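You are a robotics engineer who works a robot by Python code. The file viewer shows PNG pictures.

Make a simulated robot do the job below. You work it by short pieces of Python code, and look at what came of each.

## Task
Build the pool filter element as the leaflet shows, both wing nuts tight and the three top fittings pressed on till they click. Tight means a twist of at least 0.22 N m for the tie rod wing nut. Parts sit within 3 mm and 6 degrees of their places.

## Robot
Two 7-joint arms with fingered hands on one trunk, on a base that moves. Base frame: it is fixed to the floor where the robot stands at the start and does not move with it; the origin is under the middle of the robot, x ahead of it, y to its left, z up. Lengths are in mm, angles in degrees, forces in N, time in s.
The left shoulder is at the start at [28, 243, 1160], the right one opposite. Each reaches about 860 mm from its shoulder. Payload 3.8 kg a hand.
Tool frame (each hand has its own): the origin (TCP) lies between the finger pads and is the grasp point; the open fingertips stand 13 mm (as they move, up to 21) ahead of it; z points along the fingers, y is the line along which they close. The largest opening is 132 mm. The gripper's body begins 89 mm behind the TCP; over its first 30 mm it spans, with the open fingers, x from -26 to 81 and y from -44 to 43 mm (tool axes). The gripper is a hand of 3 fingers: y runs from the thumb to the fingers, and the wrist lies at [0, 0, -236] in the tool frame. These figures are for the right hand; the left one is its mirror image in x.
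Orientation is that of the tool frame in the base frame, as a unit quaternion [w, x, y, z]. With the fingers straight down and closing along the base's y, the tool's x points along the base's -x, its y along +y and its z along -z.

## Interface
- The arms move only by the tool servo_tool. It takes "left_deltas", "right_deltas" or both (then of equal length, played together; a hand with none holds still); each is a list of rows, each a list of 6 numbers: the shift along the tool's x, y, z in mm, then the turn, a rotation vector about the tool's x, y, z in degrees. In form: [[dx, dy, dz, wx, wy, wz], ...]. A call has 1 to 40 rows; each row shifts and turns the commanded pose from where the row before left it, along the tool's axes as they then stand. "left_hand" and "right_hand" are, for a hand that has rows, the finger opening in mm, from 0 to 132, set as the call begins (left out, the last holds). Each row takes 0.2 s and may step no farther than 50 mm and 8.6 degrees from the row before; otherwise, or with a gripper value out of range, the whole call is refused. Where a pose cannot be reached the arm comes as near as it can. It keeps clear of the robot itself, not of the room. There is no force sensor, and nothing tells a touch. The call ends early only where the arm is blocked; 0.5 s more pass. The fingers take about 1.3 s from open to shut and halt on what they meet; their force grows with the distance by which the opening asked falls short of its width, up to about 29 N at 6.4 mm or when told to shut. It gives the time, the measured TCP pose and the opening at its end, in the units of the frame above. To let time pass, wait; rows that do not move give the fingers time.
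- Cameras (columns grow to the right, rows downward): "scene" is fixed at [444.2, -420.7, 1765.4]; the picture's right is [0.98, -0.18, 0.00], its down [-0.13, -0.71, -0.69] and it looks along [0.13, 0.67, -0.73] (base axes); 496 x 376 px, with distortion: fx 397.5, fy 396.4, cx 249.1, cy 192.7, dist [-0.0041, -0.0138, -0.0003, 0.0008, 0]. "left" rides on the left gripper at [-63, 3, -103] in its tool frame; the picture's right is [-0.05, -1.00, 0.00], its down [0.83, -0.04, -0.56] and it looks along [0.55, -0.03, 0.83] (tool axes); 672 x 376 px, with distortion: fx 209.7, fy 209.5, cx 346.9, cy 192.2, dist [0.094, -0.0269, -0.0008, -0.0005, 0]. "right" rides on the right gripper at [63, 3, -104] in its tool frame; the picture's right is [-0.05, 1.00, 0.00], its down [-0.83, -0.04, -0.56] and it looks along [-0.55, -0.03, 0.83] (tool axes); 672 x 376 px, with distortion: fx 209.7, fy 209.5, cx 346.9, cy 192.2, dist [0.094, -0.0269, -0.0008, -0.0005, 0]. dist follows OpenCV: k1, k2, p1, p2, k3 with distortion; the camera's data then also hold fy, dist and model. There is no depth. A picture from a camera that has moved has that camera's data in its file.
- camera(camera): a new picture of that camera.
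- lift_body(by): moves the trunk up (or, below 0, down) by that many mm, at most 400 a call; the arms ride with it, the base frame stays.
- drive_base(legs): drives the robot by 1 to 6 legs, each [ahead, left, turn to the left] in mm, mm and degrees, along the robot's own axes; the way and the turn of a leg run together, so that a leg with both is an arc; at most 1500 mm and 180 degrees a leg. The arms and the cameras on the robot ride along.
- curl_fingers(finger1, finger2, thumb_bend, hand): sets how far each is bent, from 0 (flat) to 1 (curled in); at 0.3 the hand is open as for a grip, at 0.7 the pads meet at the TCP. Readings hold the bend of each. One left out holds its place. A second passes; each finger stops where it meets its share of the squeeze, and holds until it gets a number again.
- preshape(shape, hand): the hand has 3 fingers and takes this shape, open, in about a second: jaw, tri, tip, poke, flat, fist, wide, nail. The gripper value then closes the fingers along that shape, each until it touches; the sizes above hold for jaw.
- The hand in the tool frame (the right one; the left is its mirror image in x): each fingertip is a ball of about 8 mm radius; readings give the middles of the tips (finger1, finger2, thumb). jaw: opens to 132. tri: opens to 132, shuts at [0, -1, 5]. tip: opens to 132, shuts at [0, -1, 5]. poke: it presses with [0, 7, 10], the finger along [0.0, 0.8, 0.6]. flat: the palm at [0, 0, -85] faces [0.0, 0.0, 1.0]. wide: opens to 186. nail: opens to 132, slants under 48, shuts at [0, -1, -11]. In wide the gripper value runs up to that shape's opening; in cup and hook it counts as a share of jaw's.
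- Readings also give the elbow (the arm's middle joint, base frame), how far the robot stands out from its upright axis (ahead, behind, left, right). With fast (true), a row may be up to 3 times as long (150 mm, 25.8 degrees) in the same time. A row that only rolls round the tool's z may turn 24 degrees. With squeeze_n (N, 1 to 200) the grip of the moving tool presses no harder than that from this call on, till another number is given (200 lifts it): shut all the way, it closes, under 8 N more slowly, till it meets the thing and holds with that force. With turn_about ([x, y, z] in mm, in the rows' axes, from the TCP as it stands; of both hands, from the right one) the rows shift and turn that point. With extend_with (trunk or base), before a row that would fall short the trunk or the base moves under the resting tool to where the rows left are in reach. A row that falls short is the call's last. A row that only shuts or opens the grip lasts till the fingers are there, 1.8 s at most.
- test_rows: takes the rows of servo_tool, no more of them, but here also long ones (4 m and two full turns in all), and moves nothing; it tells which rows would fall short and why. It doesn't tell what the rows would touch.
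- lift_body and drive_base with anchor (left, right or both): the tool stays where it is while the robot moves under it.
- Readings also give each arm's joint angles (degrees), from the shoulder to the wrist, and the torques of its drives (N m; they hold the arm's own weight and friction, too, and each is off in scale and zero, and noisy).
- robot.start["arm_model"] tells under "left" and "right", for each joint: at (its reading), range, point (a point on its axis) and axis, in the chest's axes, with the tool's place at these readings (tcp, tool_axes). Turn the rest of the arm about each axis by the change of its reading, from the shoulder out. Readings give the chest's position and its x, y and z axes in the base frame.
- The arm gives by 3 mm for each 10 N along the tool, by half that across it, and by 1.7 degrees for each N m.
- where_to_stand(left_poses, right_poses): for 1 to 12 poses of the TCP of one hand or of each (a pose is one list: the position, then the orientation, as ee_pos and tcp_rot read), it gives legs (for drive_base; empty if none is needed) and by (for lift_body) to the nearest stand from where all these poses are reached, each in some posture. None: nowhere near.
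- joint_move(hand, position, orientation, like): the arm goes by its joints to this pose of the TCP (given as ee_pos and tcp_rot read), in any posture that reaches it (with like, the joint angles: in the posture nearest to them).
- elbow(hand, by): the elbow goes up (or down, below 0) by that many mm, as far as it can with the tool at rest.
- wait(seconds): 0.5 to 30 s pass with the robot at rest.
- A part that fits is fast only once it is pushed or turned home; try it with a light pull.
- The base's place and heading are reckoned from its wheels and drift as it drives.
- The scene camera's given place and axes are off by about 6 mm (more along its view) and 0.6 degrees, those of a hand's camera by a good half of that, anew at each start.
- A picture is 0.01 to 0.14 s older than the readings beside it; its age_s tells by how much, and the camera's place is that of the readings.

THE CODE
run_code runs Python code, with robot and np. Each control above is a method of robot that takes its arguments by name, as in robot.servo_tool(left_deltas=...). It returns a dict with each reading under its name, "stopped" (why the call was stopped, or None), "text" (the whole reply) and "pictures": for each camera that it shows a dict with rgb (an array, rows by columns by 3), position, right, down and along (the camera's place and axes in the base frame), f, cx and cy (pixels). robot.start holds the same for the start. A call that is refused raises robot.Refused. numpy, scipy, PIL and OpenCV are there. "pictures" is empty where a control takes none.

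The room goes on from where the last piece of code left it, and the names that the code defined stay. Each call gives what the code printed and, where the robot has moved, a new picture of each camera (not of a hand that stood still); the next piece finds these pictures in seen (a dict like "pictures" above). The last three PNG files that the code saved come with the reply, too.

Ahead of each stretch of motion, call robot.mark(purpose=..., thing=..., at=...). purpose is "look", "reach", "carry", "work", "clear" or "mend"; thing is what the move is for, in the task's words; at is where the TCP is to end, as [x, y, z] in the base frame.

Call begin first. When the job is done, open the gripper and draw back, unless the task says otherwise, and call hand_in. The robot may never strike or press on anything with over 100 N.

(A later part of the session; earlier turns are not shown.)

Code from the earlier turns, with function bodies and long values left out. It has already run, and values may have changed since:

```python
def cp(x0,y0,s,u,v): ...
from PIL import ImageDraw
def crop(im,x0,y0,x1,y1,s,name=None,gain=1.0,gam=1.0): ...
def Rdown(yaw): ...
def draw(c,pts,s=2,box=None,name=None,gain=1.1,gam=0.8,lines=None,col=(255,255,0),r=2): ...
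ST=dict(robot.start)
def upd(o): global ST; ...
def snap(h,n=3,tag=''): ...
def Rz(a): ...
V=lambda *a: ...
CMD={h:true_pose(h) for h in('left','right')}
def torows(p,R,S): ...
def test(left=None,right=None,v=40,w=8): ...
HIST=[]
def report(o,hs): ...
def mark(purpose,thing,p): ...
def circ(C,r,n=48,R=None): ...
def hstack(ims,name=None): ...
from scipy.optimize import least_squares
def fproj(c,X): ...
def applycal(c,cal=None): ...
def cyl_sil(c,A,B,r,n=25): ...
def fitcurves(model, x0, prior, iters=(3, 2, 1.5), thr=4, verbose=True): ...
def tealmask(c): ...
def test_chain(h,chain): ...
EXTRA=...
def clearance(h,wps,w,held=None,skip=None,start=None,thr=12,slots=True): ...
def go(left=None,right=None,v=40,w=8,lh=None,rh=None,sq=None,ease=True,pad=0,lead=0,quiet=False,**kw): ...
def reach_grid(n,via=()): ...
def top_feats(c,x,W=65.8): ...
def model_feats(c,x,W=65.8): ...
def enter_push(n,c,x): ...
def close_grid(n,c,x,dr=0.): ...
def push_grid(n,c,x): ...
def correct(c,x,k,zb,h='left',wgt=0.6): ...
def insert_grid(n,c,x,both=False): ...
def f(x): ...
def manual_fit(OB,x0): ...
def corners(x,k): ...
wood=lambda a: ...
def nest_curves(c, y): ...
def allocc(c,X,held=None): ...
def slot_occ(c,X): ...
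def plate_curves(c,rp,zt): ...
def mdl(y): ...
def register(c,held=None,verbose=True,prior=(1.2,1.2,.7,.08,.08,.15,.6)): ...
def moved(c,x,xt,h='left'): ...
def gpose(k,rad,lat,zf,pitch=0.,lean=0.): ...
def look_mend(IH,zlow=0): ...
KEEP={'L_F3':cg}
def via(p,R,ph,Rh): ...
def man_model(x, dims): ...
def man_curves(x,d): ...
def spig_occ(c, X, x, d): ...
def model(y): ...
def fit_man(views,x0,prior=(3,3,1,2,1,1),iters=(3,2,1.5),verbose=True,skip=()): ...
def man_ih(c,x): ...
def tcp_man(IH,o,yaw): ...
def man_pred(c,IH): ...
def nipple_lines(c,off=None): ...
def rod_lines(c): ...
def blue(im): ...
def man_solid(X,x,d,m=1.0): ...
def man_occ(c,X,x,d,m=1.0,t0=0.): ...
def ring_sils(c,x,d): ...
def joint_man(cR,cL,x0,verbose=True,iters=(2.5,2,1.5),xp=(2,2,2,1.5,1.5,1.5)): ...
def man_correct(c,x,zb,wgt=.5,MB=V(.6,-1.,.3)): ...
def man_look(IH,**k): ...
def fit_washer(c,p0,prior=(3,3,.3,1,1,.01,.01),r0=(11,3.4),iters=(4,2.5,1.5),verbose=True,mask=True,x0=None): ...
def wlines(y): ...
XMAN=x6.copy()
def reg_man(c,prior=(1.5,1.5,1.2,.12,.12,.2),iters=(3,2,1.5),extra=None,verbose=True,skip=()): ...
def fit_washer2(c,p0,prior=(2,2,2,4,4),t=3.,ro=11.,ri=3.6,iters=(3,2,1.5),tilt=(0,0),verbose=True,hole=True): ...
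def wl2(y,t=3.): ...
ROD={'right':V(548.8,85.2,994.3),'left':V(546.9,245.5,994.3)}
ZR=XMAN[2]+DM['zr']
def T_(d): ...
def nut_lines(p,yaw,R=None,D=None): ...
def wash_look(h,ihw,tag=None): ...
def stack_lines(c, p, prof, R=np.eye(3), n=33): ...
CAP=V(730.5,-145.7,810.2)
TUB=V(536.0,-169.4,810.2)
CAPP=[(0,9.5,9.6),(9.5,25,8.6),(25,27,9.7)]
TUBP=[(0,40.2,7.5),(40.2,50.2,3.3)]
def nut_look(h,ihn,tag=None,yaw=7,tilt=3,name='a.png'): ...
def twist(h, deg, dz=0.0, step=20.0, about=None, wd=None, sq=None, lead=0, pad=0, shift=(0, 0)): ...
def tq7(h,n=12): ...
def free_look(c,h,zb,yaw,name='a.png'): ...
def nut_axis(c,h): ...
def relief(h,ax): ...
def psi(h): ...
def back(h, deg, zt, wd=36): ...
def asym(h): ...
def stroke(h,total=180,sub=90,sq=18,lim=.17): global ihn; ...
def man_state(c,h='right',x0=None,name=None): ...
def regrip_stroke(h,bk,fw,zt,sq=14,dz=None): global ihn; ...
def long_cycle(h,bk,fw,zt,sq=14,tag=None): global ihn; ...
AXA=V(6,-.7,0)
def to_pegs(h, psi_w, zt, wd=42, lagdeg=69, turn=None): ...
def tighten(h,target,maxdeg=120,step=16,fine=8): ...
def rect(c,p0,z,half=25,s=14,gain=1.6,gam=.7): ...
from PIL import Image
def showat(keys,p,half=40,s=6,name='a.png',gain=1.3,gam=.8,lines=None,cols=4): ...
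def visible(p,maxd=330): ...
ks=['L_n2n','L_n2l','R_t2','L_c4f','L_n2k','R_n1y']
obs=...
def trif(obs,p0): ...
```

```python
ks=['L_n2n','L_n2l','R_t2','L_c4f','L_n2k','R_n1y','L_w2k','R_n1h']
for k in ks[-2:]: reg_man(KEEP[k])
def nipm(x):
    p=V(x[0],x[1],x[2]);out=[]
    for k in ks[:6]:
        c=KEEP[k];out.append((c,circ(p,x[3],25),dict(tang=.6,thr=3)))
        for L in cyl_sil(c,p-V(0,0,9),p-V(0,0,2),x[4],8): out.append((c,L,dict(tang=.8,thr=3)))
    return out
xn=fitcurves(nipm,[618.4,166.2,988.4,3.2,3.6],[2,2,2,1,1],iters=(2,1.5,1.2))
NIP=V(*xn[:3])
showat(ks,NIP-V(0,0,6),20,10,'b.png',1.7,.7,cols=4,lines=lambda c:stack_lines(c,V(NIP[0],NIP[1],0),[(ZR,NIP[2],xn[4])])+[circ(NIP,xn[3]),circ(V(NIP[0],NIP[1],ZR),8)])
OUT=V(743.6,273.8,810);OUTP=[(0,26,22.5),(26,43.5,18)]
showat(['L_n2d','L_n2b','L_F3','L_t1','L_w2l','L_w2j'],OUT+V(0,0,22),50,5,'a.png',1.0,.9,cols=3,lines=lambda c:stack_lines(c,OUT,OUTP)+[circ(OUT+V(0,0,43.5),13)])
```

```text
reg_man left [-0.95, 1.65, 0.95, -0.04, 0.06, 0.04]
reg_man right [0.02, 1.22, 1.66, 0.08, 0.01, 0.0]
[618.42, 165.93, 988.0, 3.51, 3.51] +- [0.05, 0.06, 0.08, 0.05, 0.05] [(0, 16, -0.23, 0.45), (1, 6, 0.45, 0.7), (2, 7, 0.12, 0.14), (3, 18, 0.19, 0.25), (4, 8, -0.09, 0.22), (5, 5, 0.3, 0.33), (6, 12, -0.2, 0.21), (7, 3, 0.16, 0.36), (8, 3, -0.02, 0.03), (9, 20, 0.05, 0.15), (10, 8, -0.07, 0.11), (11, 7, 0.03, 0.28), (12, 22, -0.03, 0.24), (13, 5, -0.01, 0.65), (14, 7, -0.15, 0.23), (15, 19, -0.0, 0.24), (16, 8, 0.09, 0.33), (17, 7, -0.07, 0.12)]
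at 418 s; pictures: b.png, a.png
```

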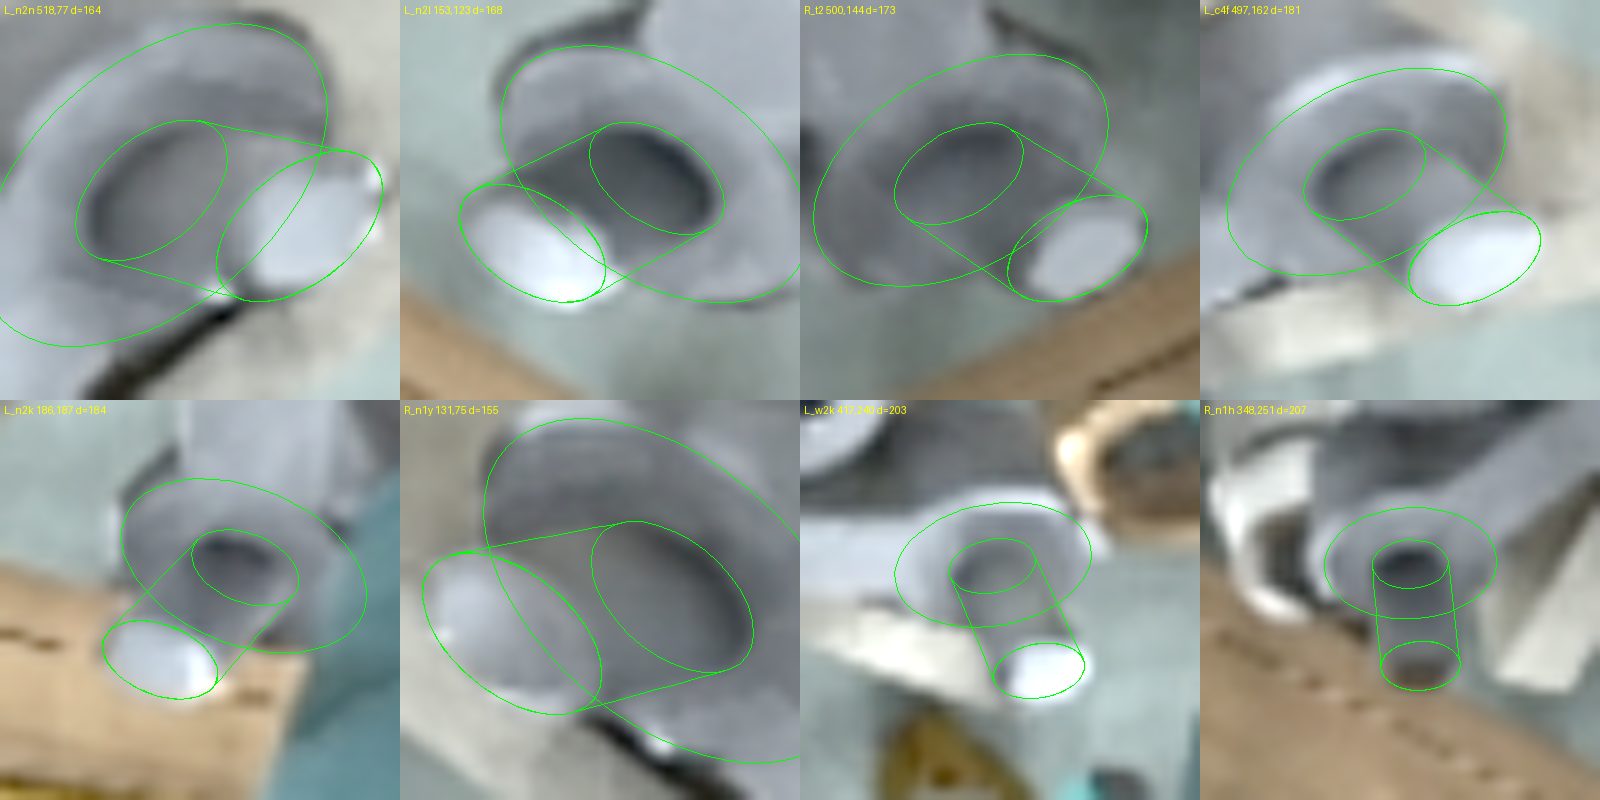

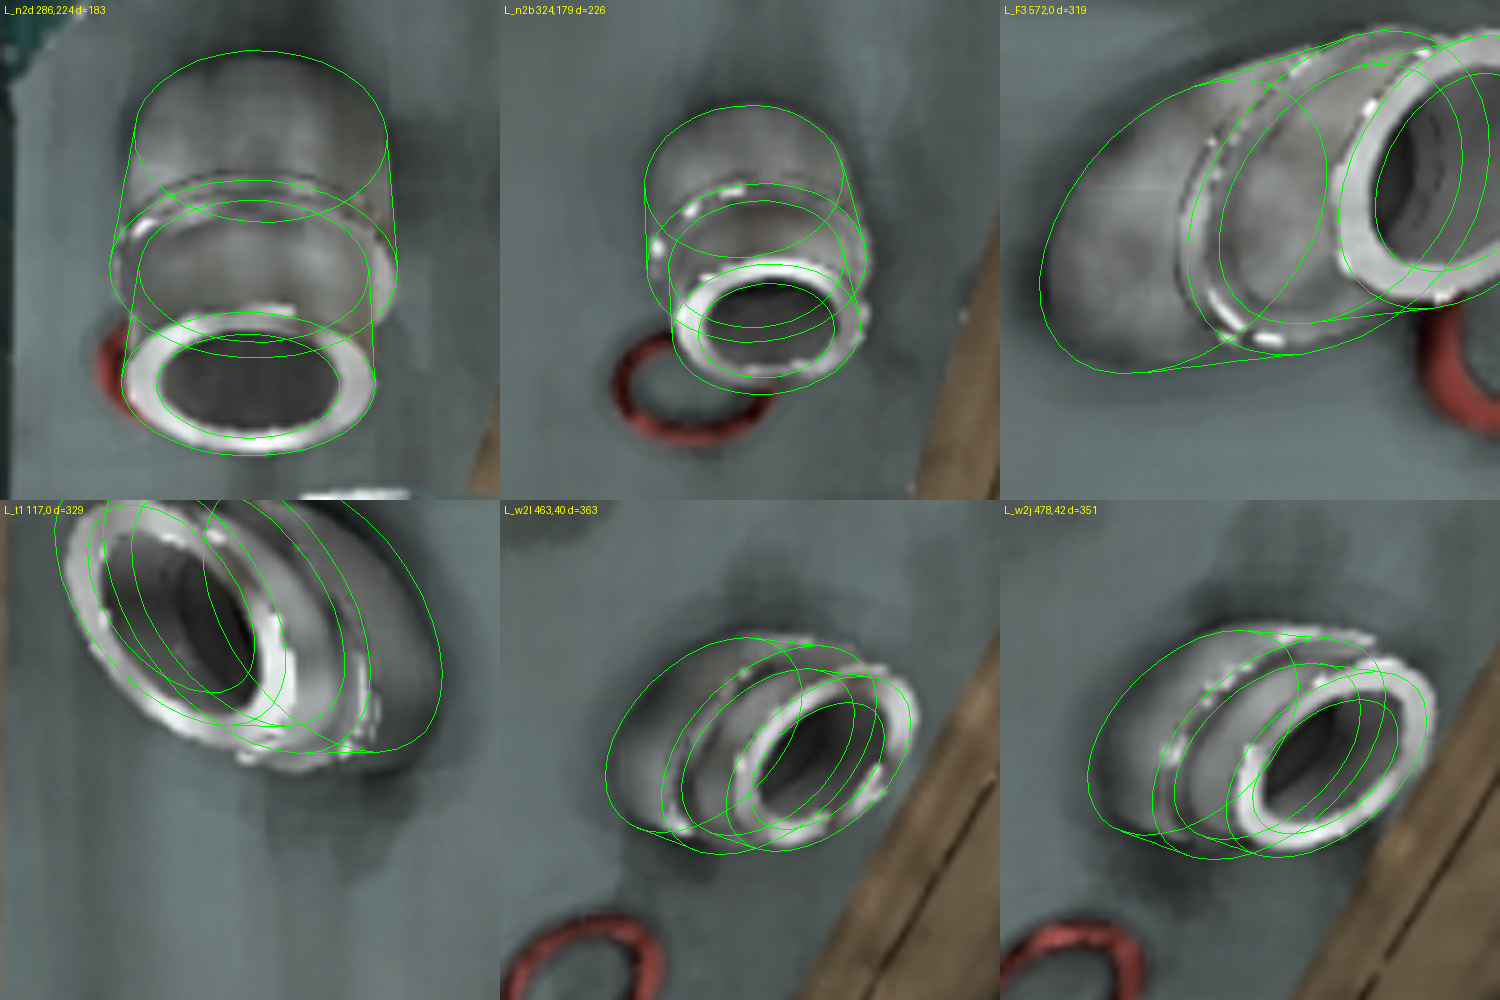

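```python
def torus_sil(c,p,Rm,r,R=np.eye(3),n=49):
    # outer and inner outlines of a torus
    th=np.linspace(0,2*np.pi,n);E=np.c_[np.cos(th),np.sin(th),0*th]@R.T;T=np.c_[-np.sin(th),np.cos(th),0*th]@R.T
    Cc=np.array(p)+Rm*E;d=c['position']-Cc;d/=np.linalg.norm(d,axis=1)[:,None];N=np.cross(T,d);N/=np.linalg.norm(N,axis=1)[:,None]
    N*=np.sign((N*E).sum(1))[:,None]
    return [Cc+r*N,Cc-r*N]
redf=lambda im:(im[...,0]-im[...,1])*2
def redmask(c):
    im=c['rgb'].astype(float);return (im[...,0]>1.5*im[...,1])&(im[...,0]>1.5*im[...,2])
vs=[k for k,c in KEEP.items() if (lambda u:25<u[0]<647 and 20<u[1]<356 and redmask(c)[int(u[1])-22:int(u[1])+22,int(u[0])-22:int(u[0])+22].sum()>120)(fproj(c,V(735.7,206,812)).ravel())]
print(vs)
RING=V(735.7,206,812.8)
showat(vs[:8],RING,32,6,'a.png',1.3,.8,cols=4,lines=lambda c:torus_sil(c,RING,19.2,2.8))
cs=V(XMAN[0],XMAN[1],0)
showat(['L_n2l','R_t2','L_n2k','R_n1h','L_w2k','R_man6'],cs+V(0,0,985),65,4,'b.png',1.6,.7,cols=3,lines=lambda c:[circ(cs+V(0,0,ZR),26),circ(cs+V(0,0,ZR),15.65),circ(cs+V(0,0,1005.9),15.65)])
```

```text
['L_park0', 'L_man3', 'L_man5', 'L_man6', 'L_w2a', 'L_w2b', 'L_w2e', 'L_w2h', 'L_w2i', 'L_w2j', 'L_w2k', 'L_w2l', 'L_n2a', 'L_n2b', 'L_n2f', 'L_n2g']
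at 418 s; pictures: a.png, b.png
```

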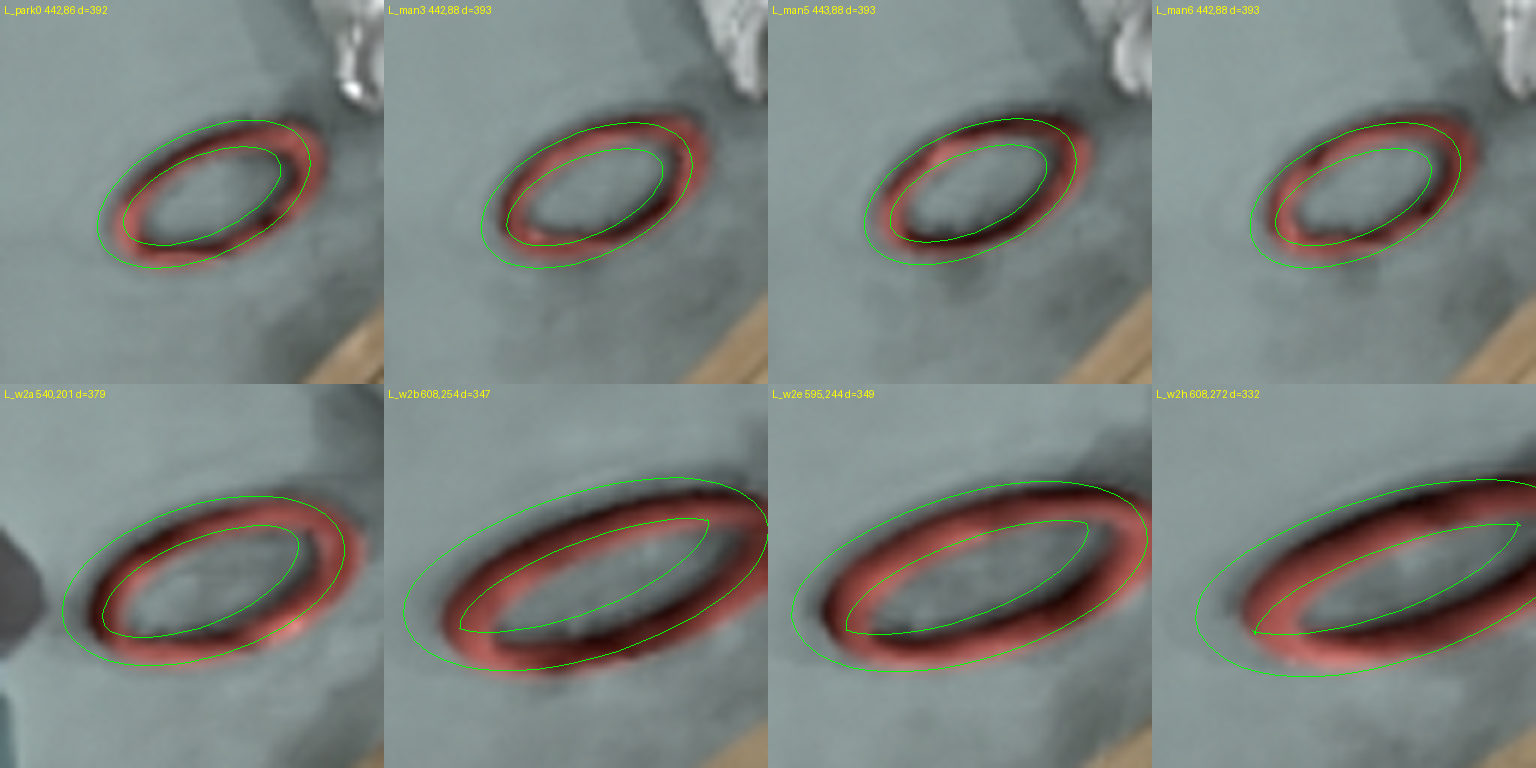

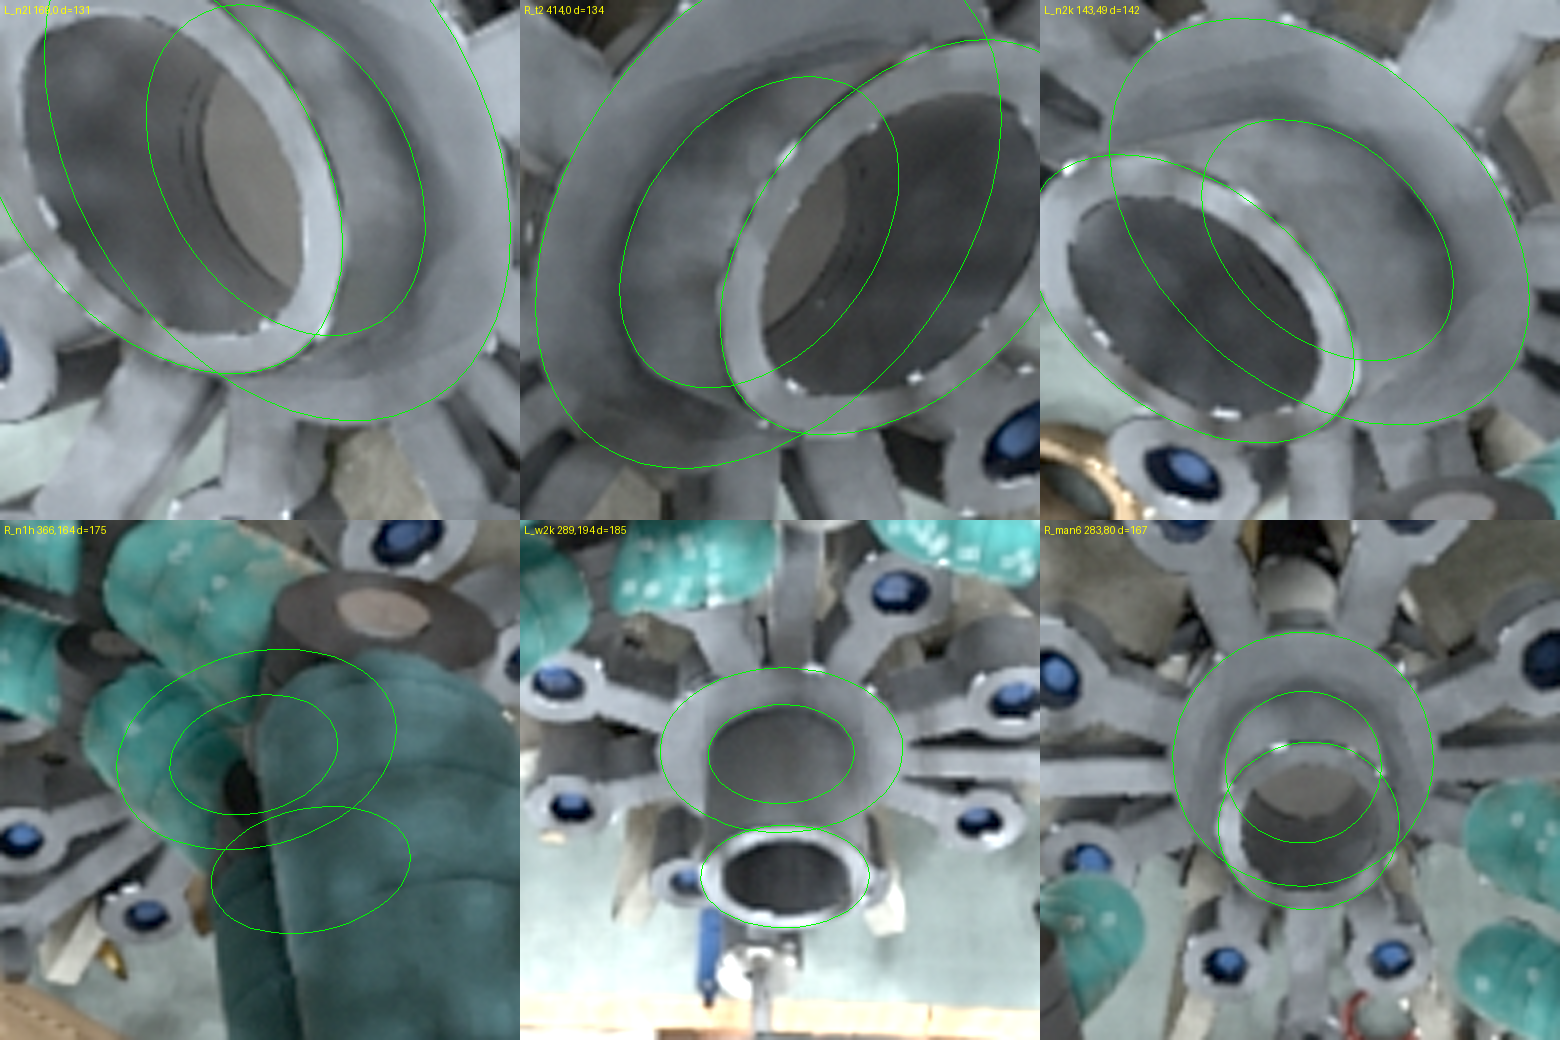

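```python
def lum_red(im): 
    return -(im[...,1]+im[...,2])/2   # ring is dark in green and blue
def ring_model(views,Rm=None,r=None,R=np.eye(3)):
    def m(x):
        out=[]
        for c in views:
            Ls=torus_sil(c,x[:3],x[3] if Rm is None else Rm,x[4] if r is None else r,R)
            for j,L in enumerate(Ls):
                U=fproj(c,L);T=np.gradient(U,axis=0);N=np.c_[T[:,1],-T[:,0]];sg=1 if ((U-U.mean(0))*N).sum()>0 else -1
                out.append((c,L,dict(fn=lum_red,sign=(-sg if j==0 else sg),tang=.8,thr=6,mask=tealmask(c))))
        return out
    return m
vv=[KEEP[k] for k in ['L_park0','L_man6','L_w2a','L_w2e','L_w2j','L_w2k','L_w2l','L_n2f','L_n2g','L_n2b']]
xr=fitcurves(ring_model(vv),[737,202,812.8,19.2,2.8],[4,4,.7,1,1],iters=(3,2,1.5))
RING=V(*xr[:3])
showat(['L_park0','L_man6','L_w2a','L_w2e','L_w2j','L_w2k','L_n2g','L_n2b'],RING,32,6,'a.png',1.3,.8,cols=4,lines=lambda c:torus_sil(c,RING,xr[3],xr[4]))
print(EXTRA)
```

```text
[736.27, 207.74, 813.59, 18.18, 2.64] +- [0.16, 0.13, 0.13, 0.06, 0.05] [(0, 32, 0.03, 0.75), (1, 38, 0.18, 0.35), (2, 30, -0.25, 0.61), (3, 30, 0.02, 0.58), (4, 41, -0.23, 0.64), (5, 41, 0.1, 0.35), (6, 42, -0.18, 0.37), (7, 29, 0.43, 0.57), (8, 33, -0.02, 0.33), (9, 29, -0.13, 0.72), (10, 28, 0.53, 0.65), (11, 31, -0.5, 0.51), (12, 33, 0.11, 0.49), (13, 33, -0.52, 0.74), (14, 37, 0.31, 0.35), (15, 38, -0.05, 0.69), (16, 44, 0.42, 0.48), (17, 22, -0.04, 0.83), (18, 26, -0.29, 0.72), (19, 29, -0.11, 0.59)]
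{'outlet': (array([743.7, 273.7,   0. ]), 23, 809, 854), 'tube': (array([ 536. , -169.4,    0. ]), 7.6, 809, 860.5), 'ring': (array([749.5,  17. ,   0. ]), 23, 809, 822), 'cap': (array([ 730.5, -145.7,    0. ]), 9.8, 809, 837.5)}
at 418 s; pictures: a.png
```

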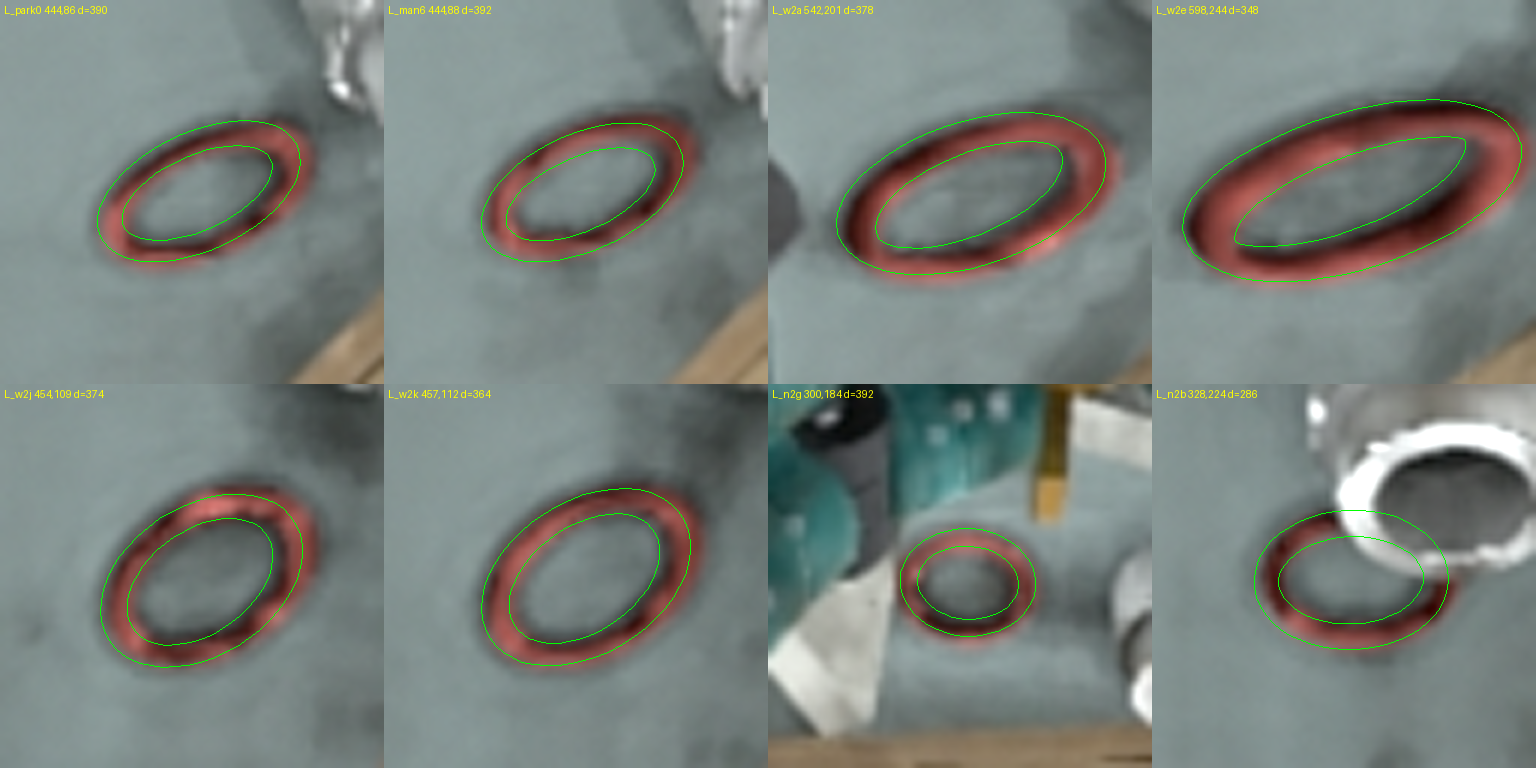

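```python
def lum_red(im): return -(im[...,1]+im[...,2]-im[...,0]*.9)
xr=fitcurves(ring_model(vv),[739,207,812.8,19,2.7],[4,4,.5,1,1],iters=(3,2,1.5))
RING=V(*xr[:3])
showat(['L_park0','L_man6','L_w2a','L_w2e','L_w2j','L_w2k','L_n2g','L_n2b'],RING,32,6,'a.png',1.3,.8,cols=4,lines=lambda c:torus_sil(c,RING,xr[3],xr[4]))
```

```text
[737.92, 207.88, 813.17, 18.39, 3.01] +- [0.13, 0.11, 0.13, 0.05, 0.04] [(0, 49, 0.47, 0.71), (1, 43, -0.19, 0.45), (2, 49, -0.07, 0.8), (3, 41, -0.24, 0.62), (4, 49, -0.31, 0.87), (5, 47, 0.27, 0.68), (6, 49, -0.49, 0.49), (7, 38, 1.15, 1.15), (8, 47, 0.1, 0.45), (9, 44, -0.27, 0.41), (10, 49, 0.32, 0.32), (11, 49, -0.07, 0.25), (12, 49, 0.34, 0.4), (13, 48, -0.58, 0.63), (14, 43, 0.1, 0.25), (15, 49, -0.27, 0.35), (16, 49, 0.12, 0.26), (17, 36, -0.17, 0.4), (18, 39, -0.4, 0.46), (19, 42, 0.61, 0.63)]
at 418 s; pictures: a.png
```

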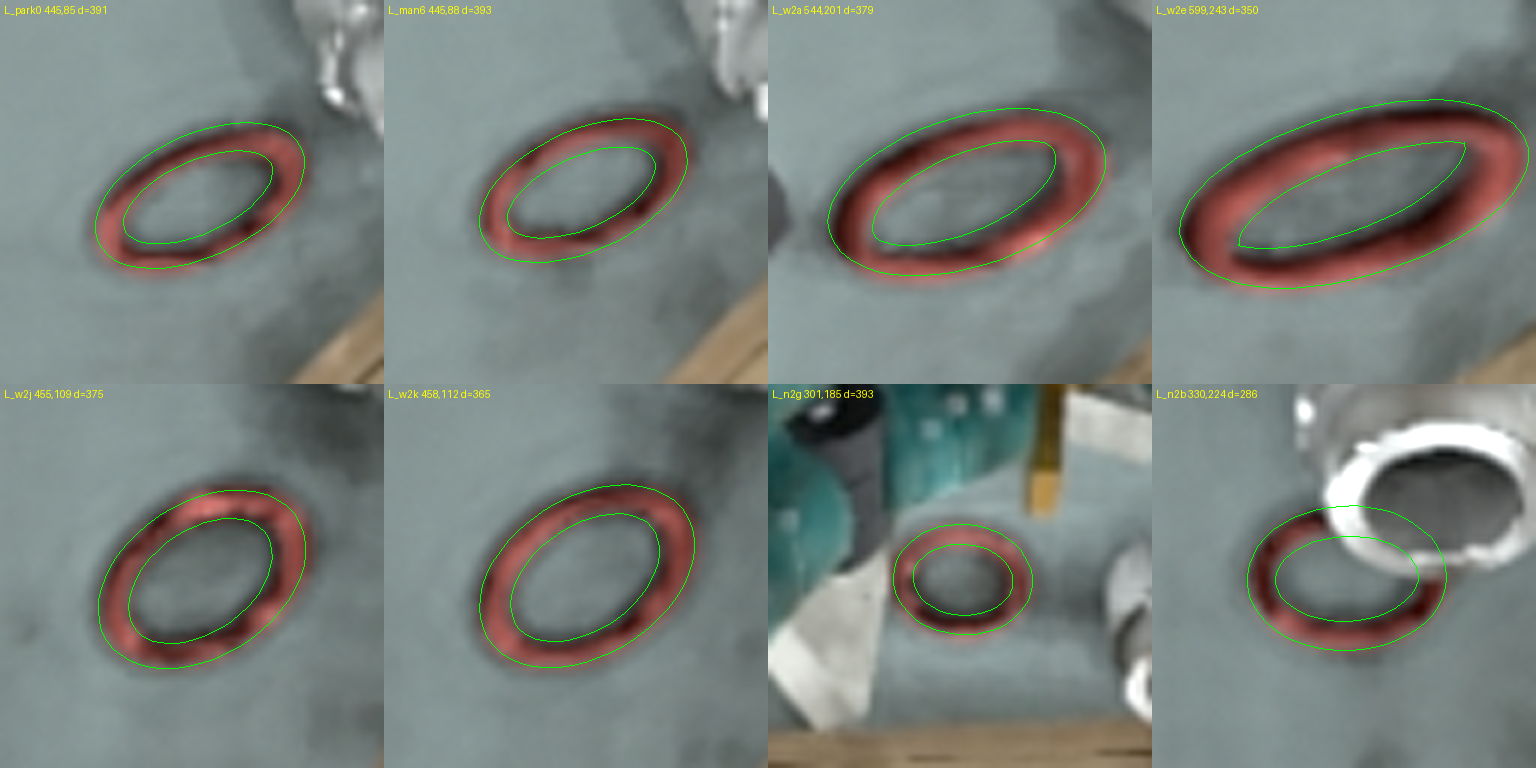

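```python
RING=V(738.0,207.9,812.6);RM_,RR_=18.4,2.6
mark('work','tie rod wing nut',CMD['right'][0])
c0=KEEP['R_t2']
twist('right',10,10/360,step=8,about=AXA)
cR=snap('right');applycal(cR);KEEP['R_t4']=cR;reg_man(cR)
print(ST['left_joint torques'])
ims=[rect(c0,ROD['right'],995,25,12),rect(cR,ROD['right'],995,25,12)]
Image.fromarray(np.hstack(ims)).save('a.png')
```

```text
right t=418.5 at [553.3  81.1 999.2] err [ 1.7 -0.5  2.8] rot [-0.11, 0.14, 0.91] read- [0.1 0.2 0.6] w 14.3 tips [[11.9, 13.8, 5.3], [-11.6, 15.8, 4.4], [0.4, -12.8, 3.2]]
    j [102.6, 52.5, -71.2, 117.6, 100.3, -90.0, 43.2] tq [12.84, 4.73, 6.43, -1.95, 0.21, -0.33, 0.48] chest [ 177.9  155.1 1164.7]
reg_man right [0.11, 0.12, 1.34, 0.05, -0.02, 0.1]
[13.33, 3.69, 4.54, -0.73, 0.25, 0.69, -0.49]
at 419 s; pictures: scene, right, a.png
```

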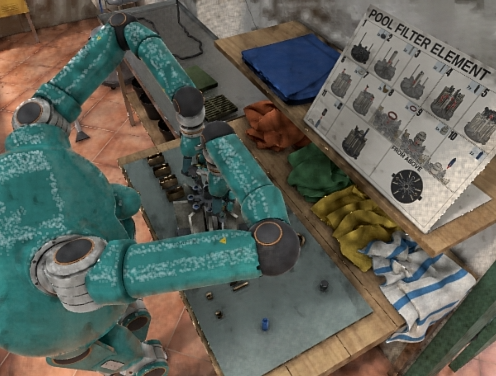

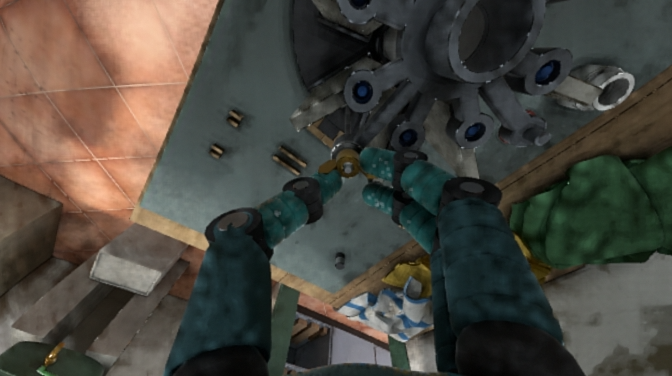

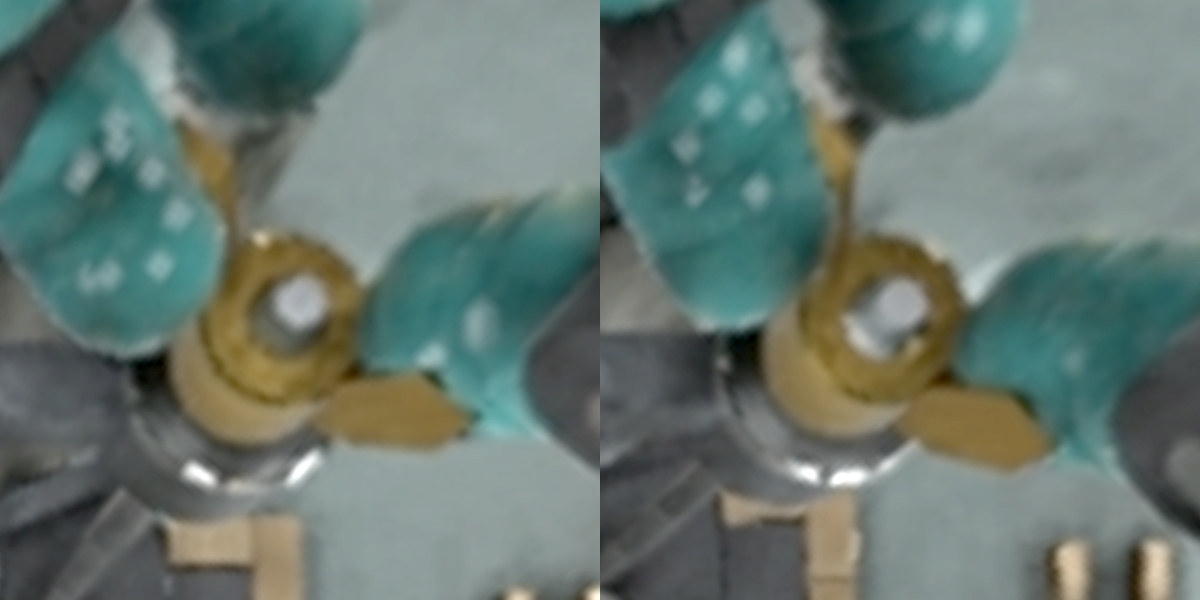

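```python
pl,Rl=CMD['left'];pr,Rr=CMD['right']
def untw(h,deg):
    p,R=CMD[h];a=p+R@V(AXA[0],AXA[1],0);Q=Rz(deg);return a+Q@(p-a),Q@R
ul,ur=untw('left',5),untw('right',5)
L1=V(ul[0][0],ul[0][1],1040);R1=V(ur[0][0],ur[0][1],1040)
SL=[ul,ul,ul,(ul[0]+V(0,0,6),ul[1]),(ul[0]+V(0,0,20),ul[1]),(L1,ul[1])]
SR=[ur,ur,ur,(ur[0]+V(0,0,6),ur[1]),(ur[0]+V(0,0,20),ur[1]),(R1,ur[1])]
mark('clear','wing nuts',L1)
o=upd(robot.servo_tool(left_deltas=torows(pl,Rl,SL),right_deltas=torows(pr,Rr,SR),left_hand=44,right_hand=44))
CMD['left']=SL[-1];CMD['right']=SR[-1];report(o,['left','right'])
cL=applycal(snap('left'));cR=applycal(snap('right'));KEEP['L_t5']=cL;KEEP['R_t5']=cR
reg_man(cL);reg_man(cR)
hstack([crop(cL['rgb'],270,60,440,230,5,None,1.5,.7),crop(cR['rgb'],270,60,440,230,5,None,1.6,.7)],'a.png')
wl=[(V(650,212,1042),Rdown(-90))]
wr=[(V(548,0,1035),Rdown(-20),60),(V(536,-169,895),Rdown(0))]
test_chain('left',[wl,[(V(716,208,1000),Rdown(-90),30),(V(720,208,880),Rdown(-90),20),(V(738,208,850),Rdown(-90),10),(V(738,208,808),Rdown(-90))]])
test_chain('right',[wr,[(V(536,-169,843),Rdown(0))],[(V(536,-169,900),Rdown(0)),(V(618,20,1040),Rdown(0)),(V(618,166,1040),Rdown(0)),(V(618,166,1010),Rdown(0))]])
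clearance('right',wr,44,thr=40)
clearance('left',[(V(716,208,1000),Rdown(-90),30),(V(720,208,880),Rdown(-90),20),(V(738,208,850),Rdown(-90),10),(V(738,208,815),Rdown(-90))],60,start=wl[0],thr=40)
```

```text
left t=420.2 at [ 550.5  241.7 1036.9] err [ 0.6  3.  -3.1] rot [0.19, -0.12, 0.07] read- [ 0.2 -0.9 -0.8] w 43.6 tips [[-11.4, 29.5, 5.8], [12.0, 29.8, 6.3], [0.3, -30.7, 4.7]]
    j [123.0, 58.0, -89.3, 118.0, -67.6, 78.5, -65.2] tq [12.96, 2.64, 4.74, -2.11, -0.08, 0.02, -0.01] chest [ 178.9  155.8 1162.9]
right t=420.2 at [ 554.    83.9 1043.5] err [2.1 2.  3.5] rot [-0.32, -0.02, 0.37] read- [-1.  -0.1 -0.9] w 43.5 tips [[12.0, 30.4, 5.2], [-11.4, 29.8, 5.1], [0.4, -31.1, 3.7]]
    j [106.7, 53.0, -67.5, 115.7, 105.3, -94.1, 38.4] tq [12.69, 4.42, 6.44, -2.11, -0.04, -0.13, 0.0] chest [ 178.9  155.8 1162.9]
reg_man left [1.26, -0.77, 1.51, 0.01, -0.05, 0.04]
reg_man right [-0.3, -0.75, 0.48, 0.05, 0.02, 0.13]
4 every row is in reach
8 every row is in reach
clear: {'hand-tube': 29.0, 'hand-rodR': 29.9}
clear: {'hand-F2': 13.3, 'hand-shelf': 22.8, 'hand-outlet': 27.5, 'hand-slots': 28.5}
at 420 s; pictures: scene, right, left, a.png
```

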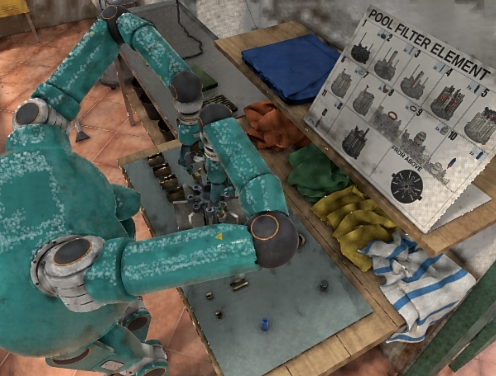

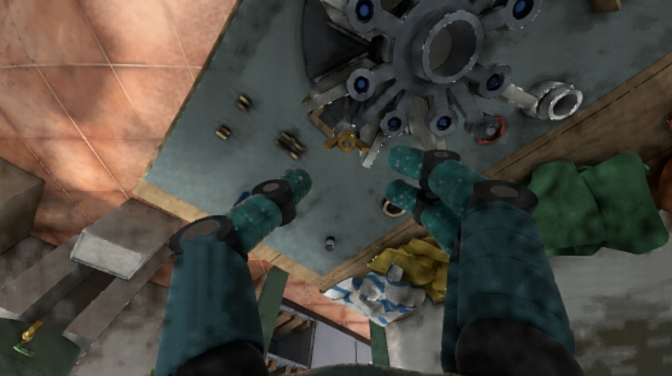

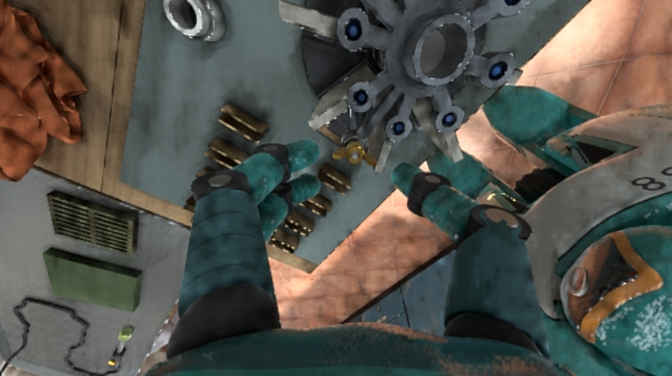

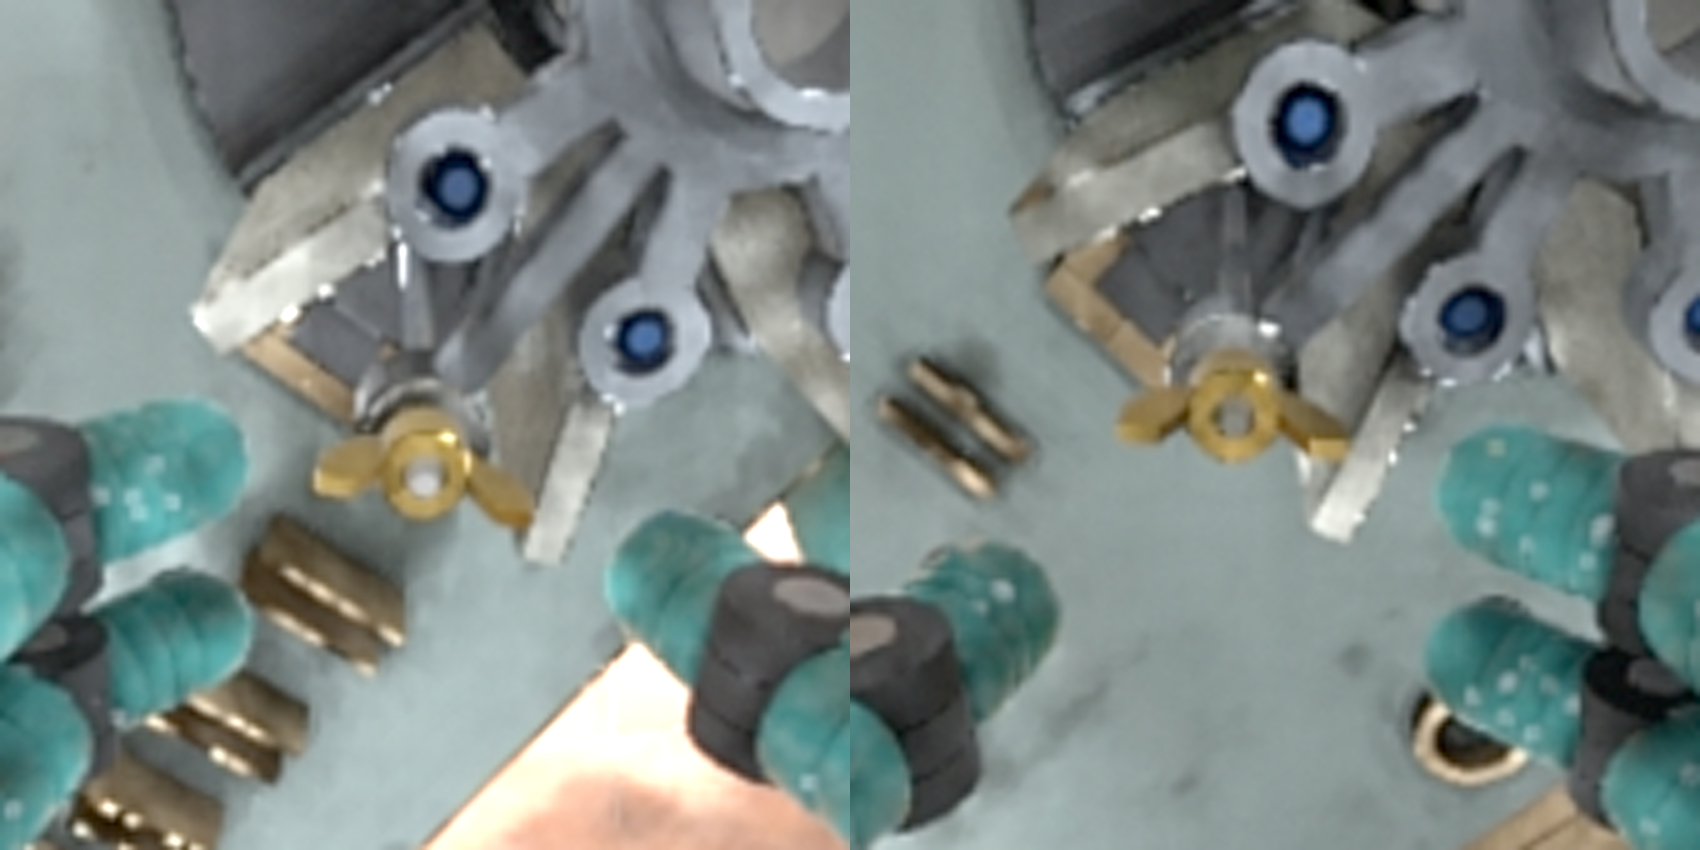

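```python
def allparts(c):
    return torus_sil(c,RING,RM_,RR_)+stack_lines(c,OUT,OUTP)+stack_lines(c,TUB,TUBP)+stack_lines(c,CAP,CAPP)
print(TUB,TUBP,CAP,CAPP)
hstack([draw(KEEP['R_t5'],None,6,(460,70,600,160),None,1.6,.7,lines=allparts(KEEP['R_t5']),col=(0,255,0)),draw(KEEP['R_t1'],None,6,(195,185,335,275),None,1.6,.7,lines=allparts(KEEP['R_t1']),col=(0,255,0))],'a.png')
print([ (k,v) for k,v in HIST[-1:][0:0]])
```

```text
[ 536.  -169.4  810.2] [(0, 40.2, 7.5), (40.2, 50.2, 3.3)] [ 730.5 -145.7  810.2] [(0, 9.5, 9.6), (9.5, 25, 8.6), (25, 27, 9.7)]
[]
at 420 s; pictures: a.png
```

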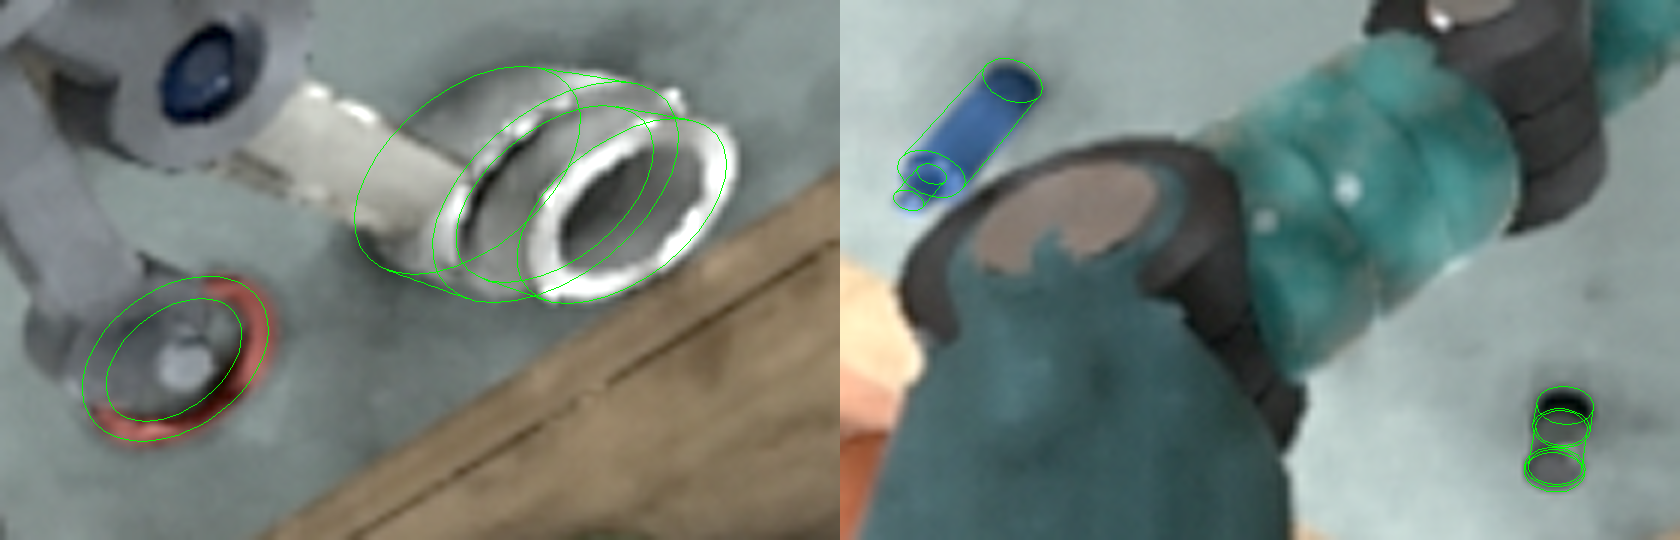

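```python
wl=[(V(700,214,1036),Rdown(-88),50),(V(721,208,950),Rdown(-90),30),(V(724,208,880),Rdown(-90),20),(V(736.5,208,842),Rdown(-90))]
wr=[(V(548,0,1035),Rdown(-20),60),(V(536,-171,892),Rdown(0))]
clearance('left',wl,62,thr=40)
test(left=wl,right=wr)
mark('reach','O-ring',wl[-1][0])
upd(robot.preshape(shape='nail',hand='left'))
go(left=wl,right=wr,v=34,w=7,lh=48,rh=36)
cL=applycal(snap('left'));cR=applycal(snap('right'));KEEP['L_o1']=cL;KEEP['R_b1']=cR
xr=fitcurves(ring_model([cL]),np.r_[RING,RM_,RR_],[4,4,.3,1,1],iters=(4,2,1.5))
print(cL['tool'][0],cR['tool'][0])
u=fproj(cL,RING).ravel();u2=fproj(cR,TUB+V(0,0,25)).ravel()
hstack([draw(cL,None,5,(int(u[0])-90,int(u[1])-60,int(u[0])+90,int(u[1])+90),None,1.3,.8,lines=torus_sil(cL,xr[:3],xr[3],xr[4]),col=(0,255,0)),draw(cR,None,5,(int(u2[0])-70,int(u2[1])-60,int(u2[0])+70,int(u2[1])+90),None,1.3,.8,lines=stack_lines(cR,TUB,TUBP),col=(0,255,0))],'a.png')
```

```text
clear: {'hand-F2': 16.4, 'hand-shelf': 25.1, 'hand-outlet': 28.0, 'hand-slots': 33.0, 'hand-rodL': 38.1}
10 rows: every row is in reach
left fingertips at the last pose, as now bent (base frame): [[671.0, 422.0, 833.0], [663.0, 445.0, 833.0], [609.0, 415.0, 835.0]]
right fingertips at the last pose, as now bent (base frame): [[543.0, 25.0, 890.0], [566.0, 32.0, 890.0], [573.0, -30.0, 891.0]]
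left t=423.9 at [736.7 211.1 839.3] err [ 0.2  3.1 -2.7] rot [0.32, -0.15, 0.22] read- [-0.1 -1.8 -0.1] w 48.5 tips [[-11.0, 32.2, -11.2], [12.6, 32.0, -10.5], [-0.8, -33.0, -11.0]]
    j [99.2, 30.3, -93.3, 65.1, -81.5, 71.5, -125.9] tq [17.72, 5.95, 4.61, -0.6, -0.08, -0.09, 0.04] chest [ 179.5  156.4 1164.4]
right t=423.9 at [ 536.8 -172.8  895.5] err [ 0.8 -1.8  3.5] rot [0.13, -0.2, 0.14] read- [-0.8  0.5  0.6] w 36.0 tips [[12.3, 25.5, 6.0], [-11.9, 26.6, 4.8], [0.2, -26.4, 3.7]]
    j [71.6, 93.0, -68.2, 127.1, 89.4, -74.2, -37.6] tq [7.83, 8.08, 6.21, -0.78, 0.04, -0.18, 0.04] chest [ 179.5  156.4 1164.4]
[737.03, 210.05, 812.61, 19.05, 2.46] +- [0.08, 0.17, 0.3, 0.07, 0.06] [(0, 47, -0.02, 0.12), (1, 41, 0.03, 0.17)]
[736.7 211.1 839.3] [ 536.8 -172.8  895.5]
at 424 s; pictures: scene, right, left, a.png
```

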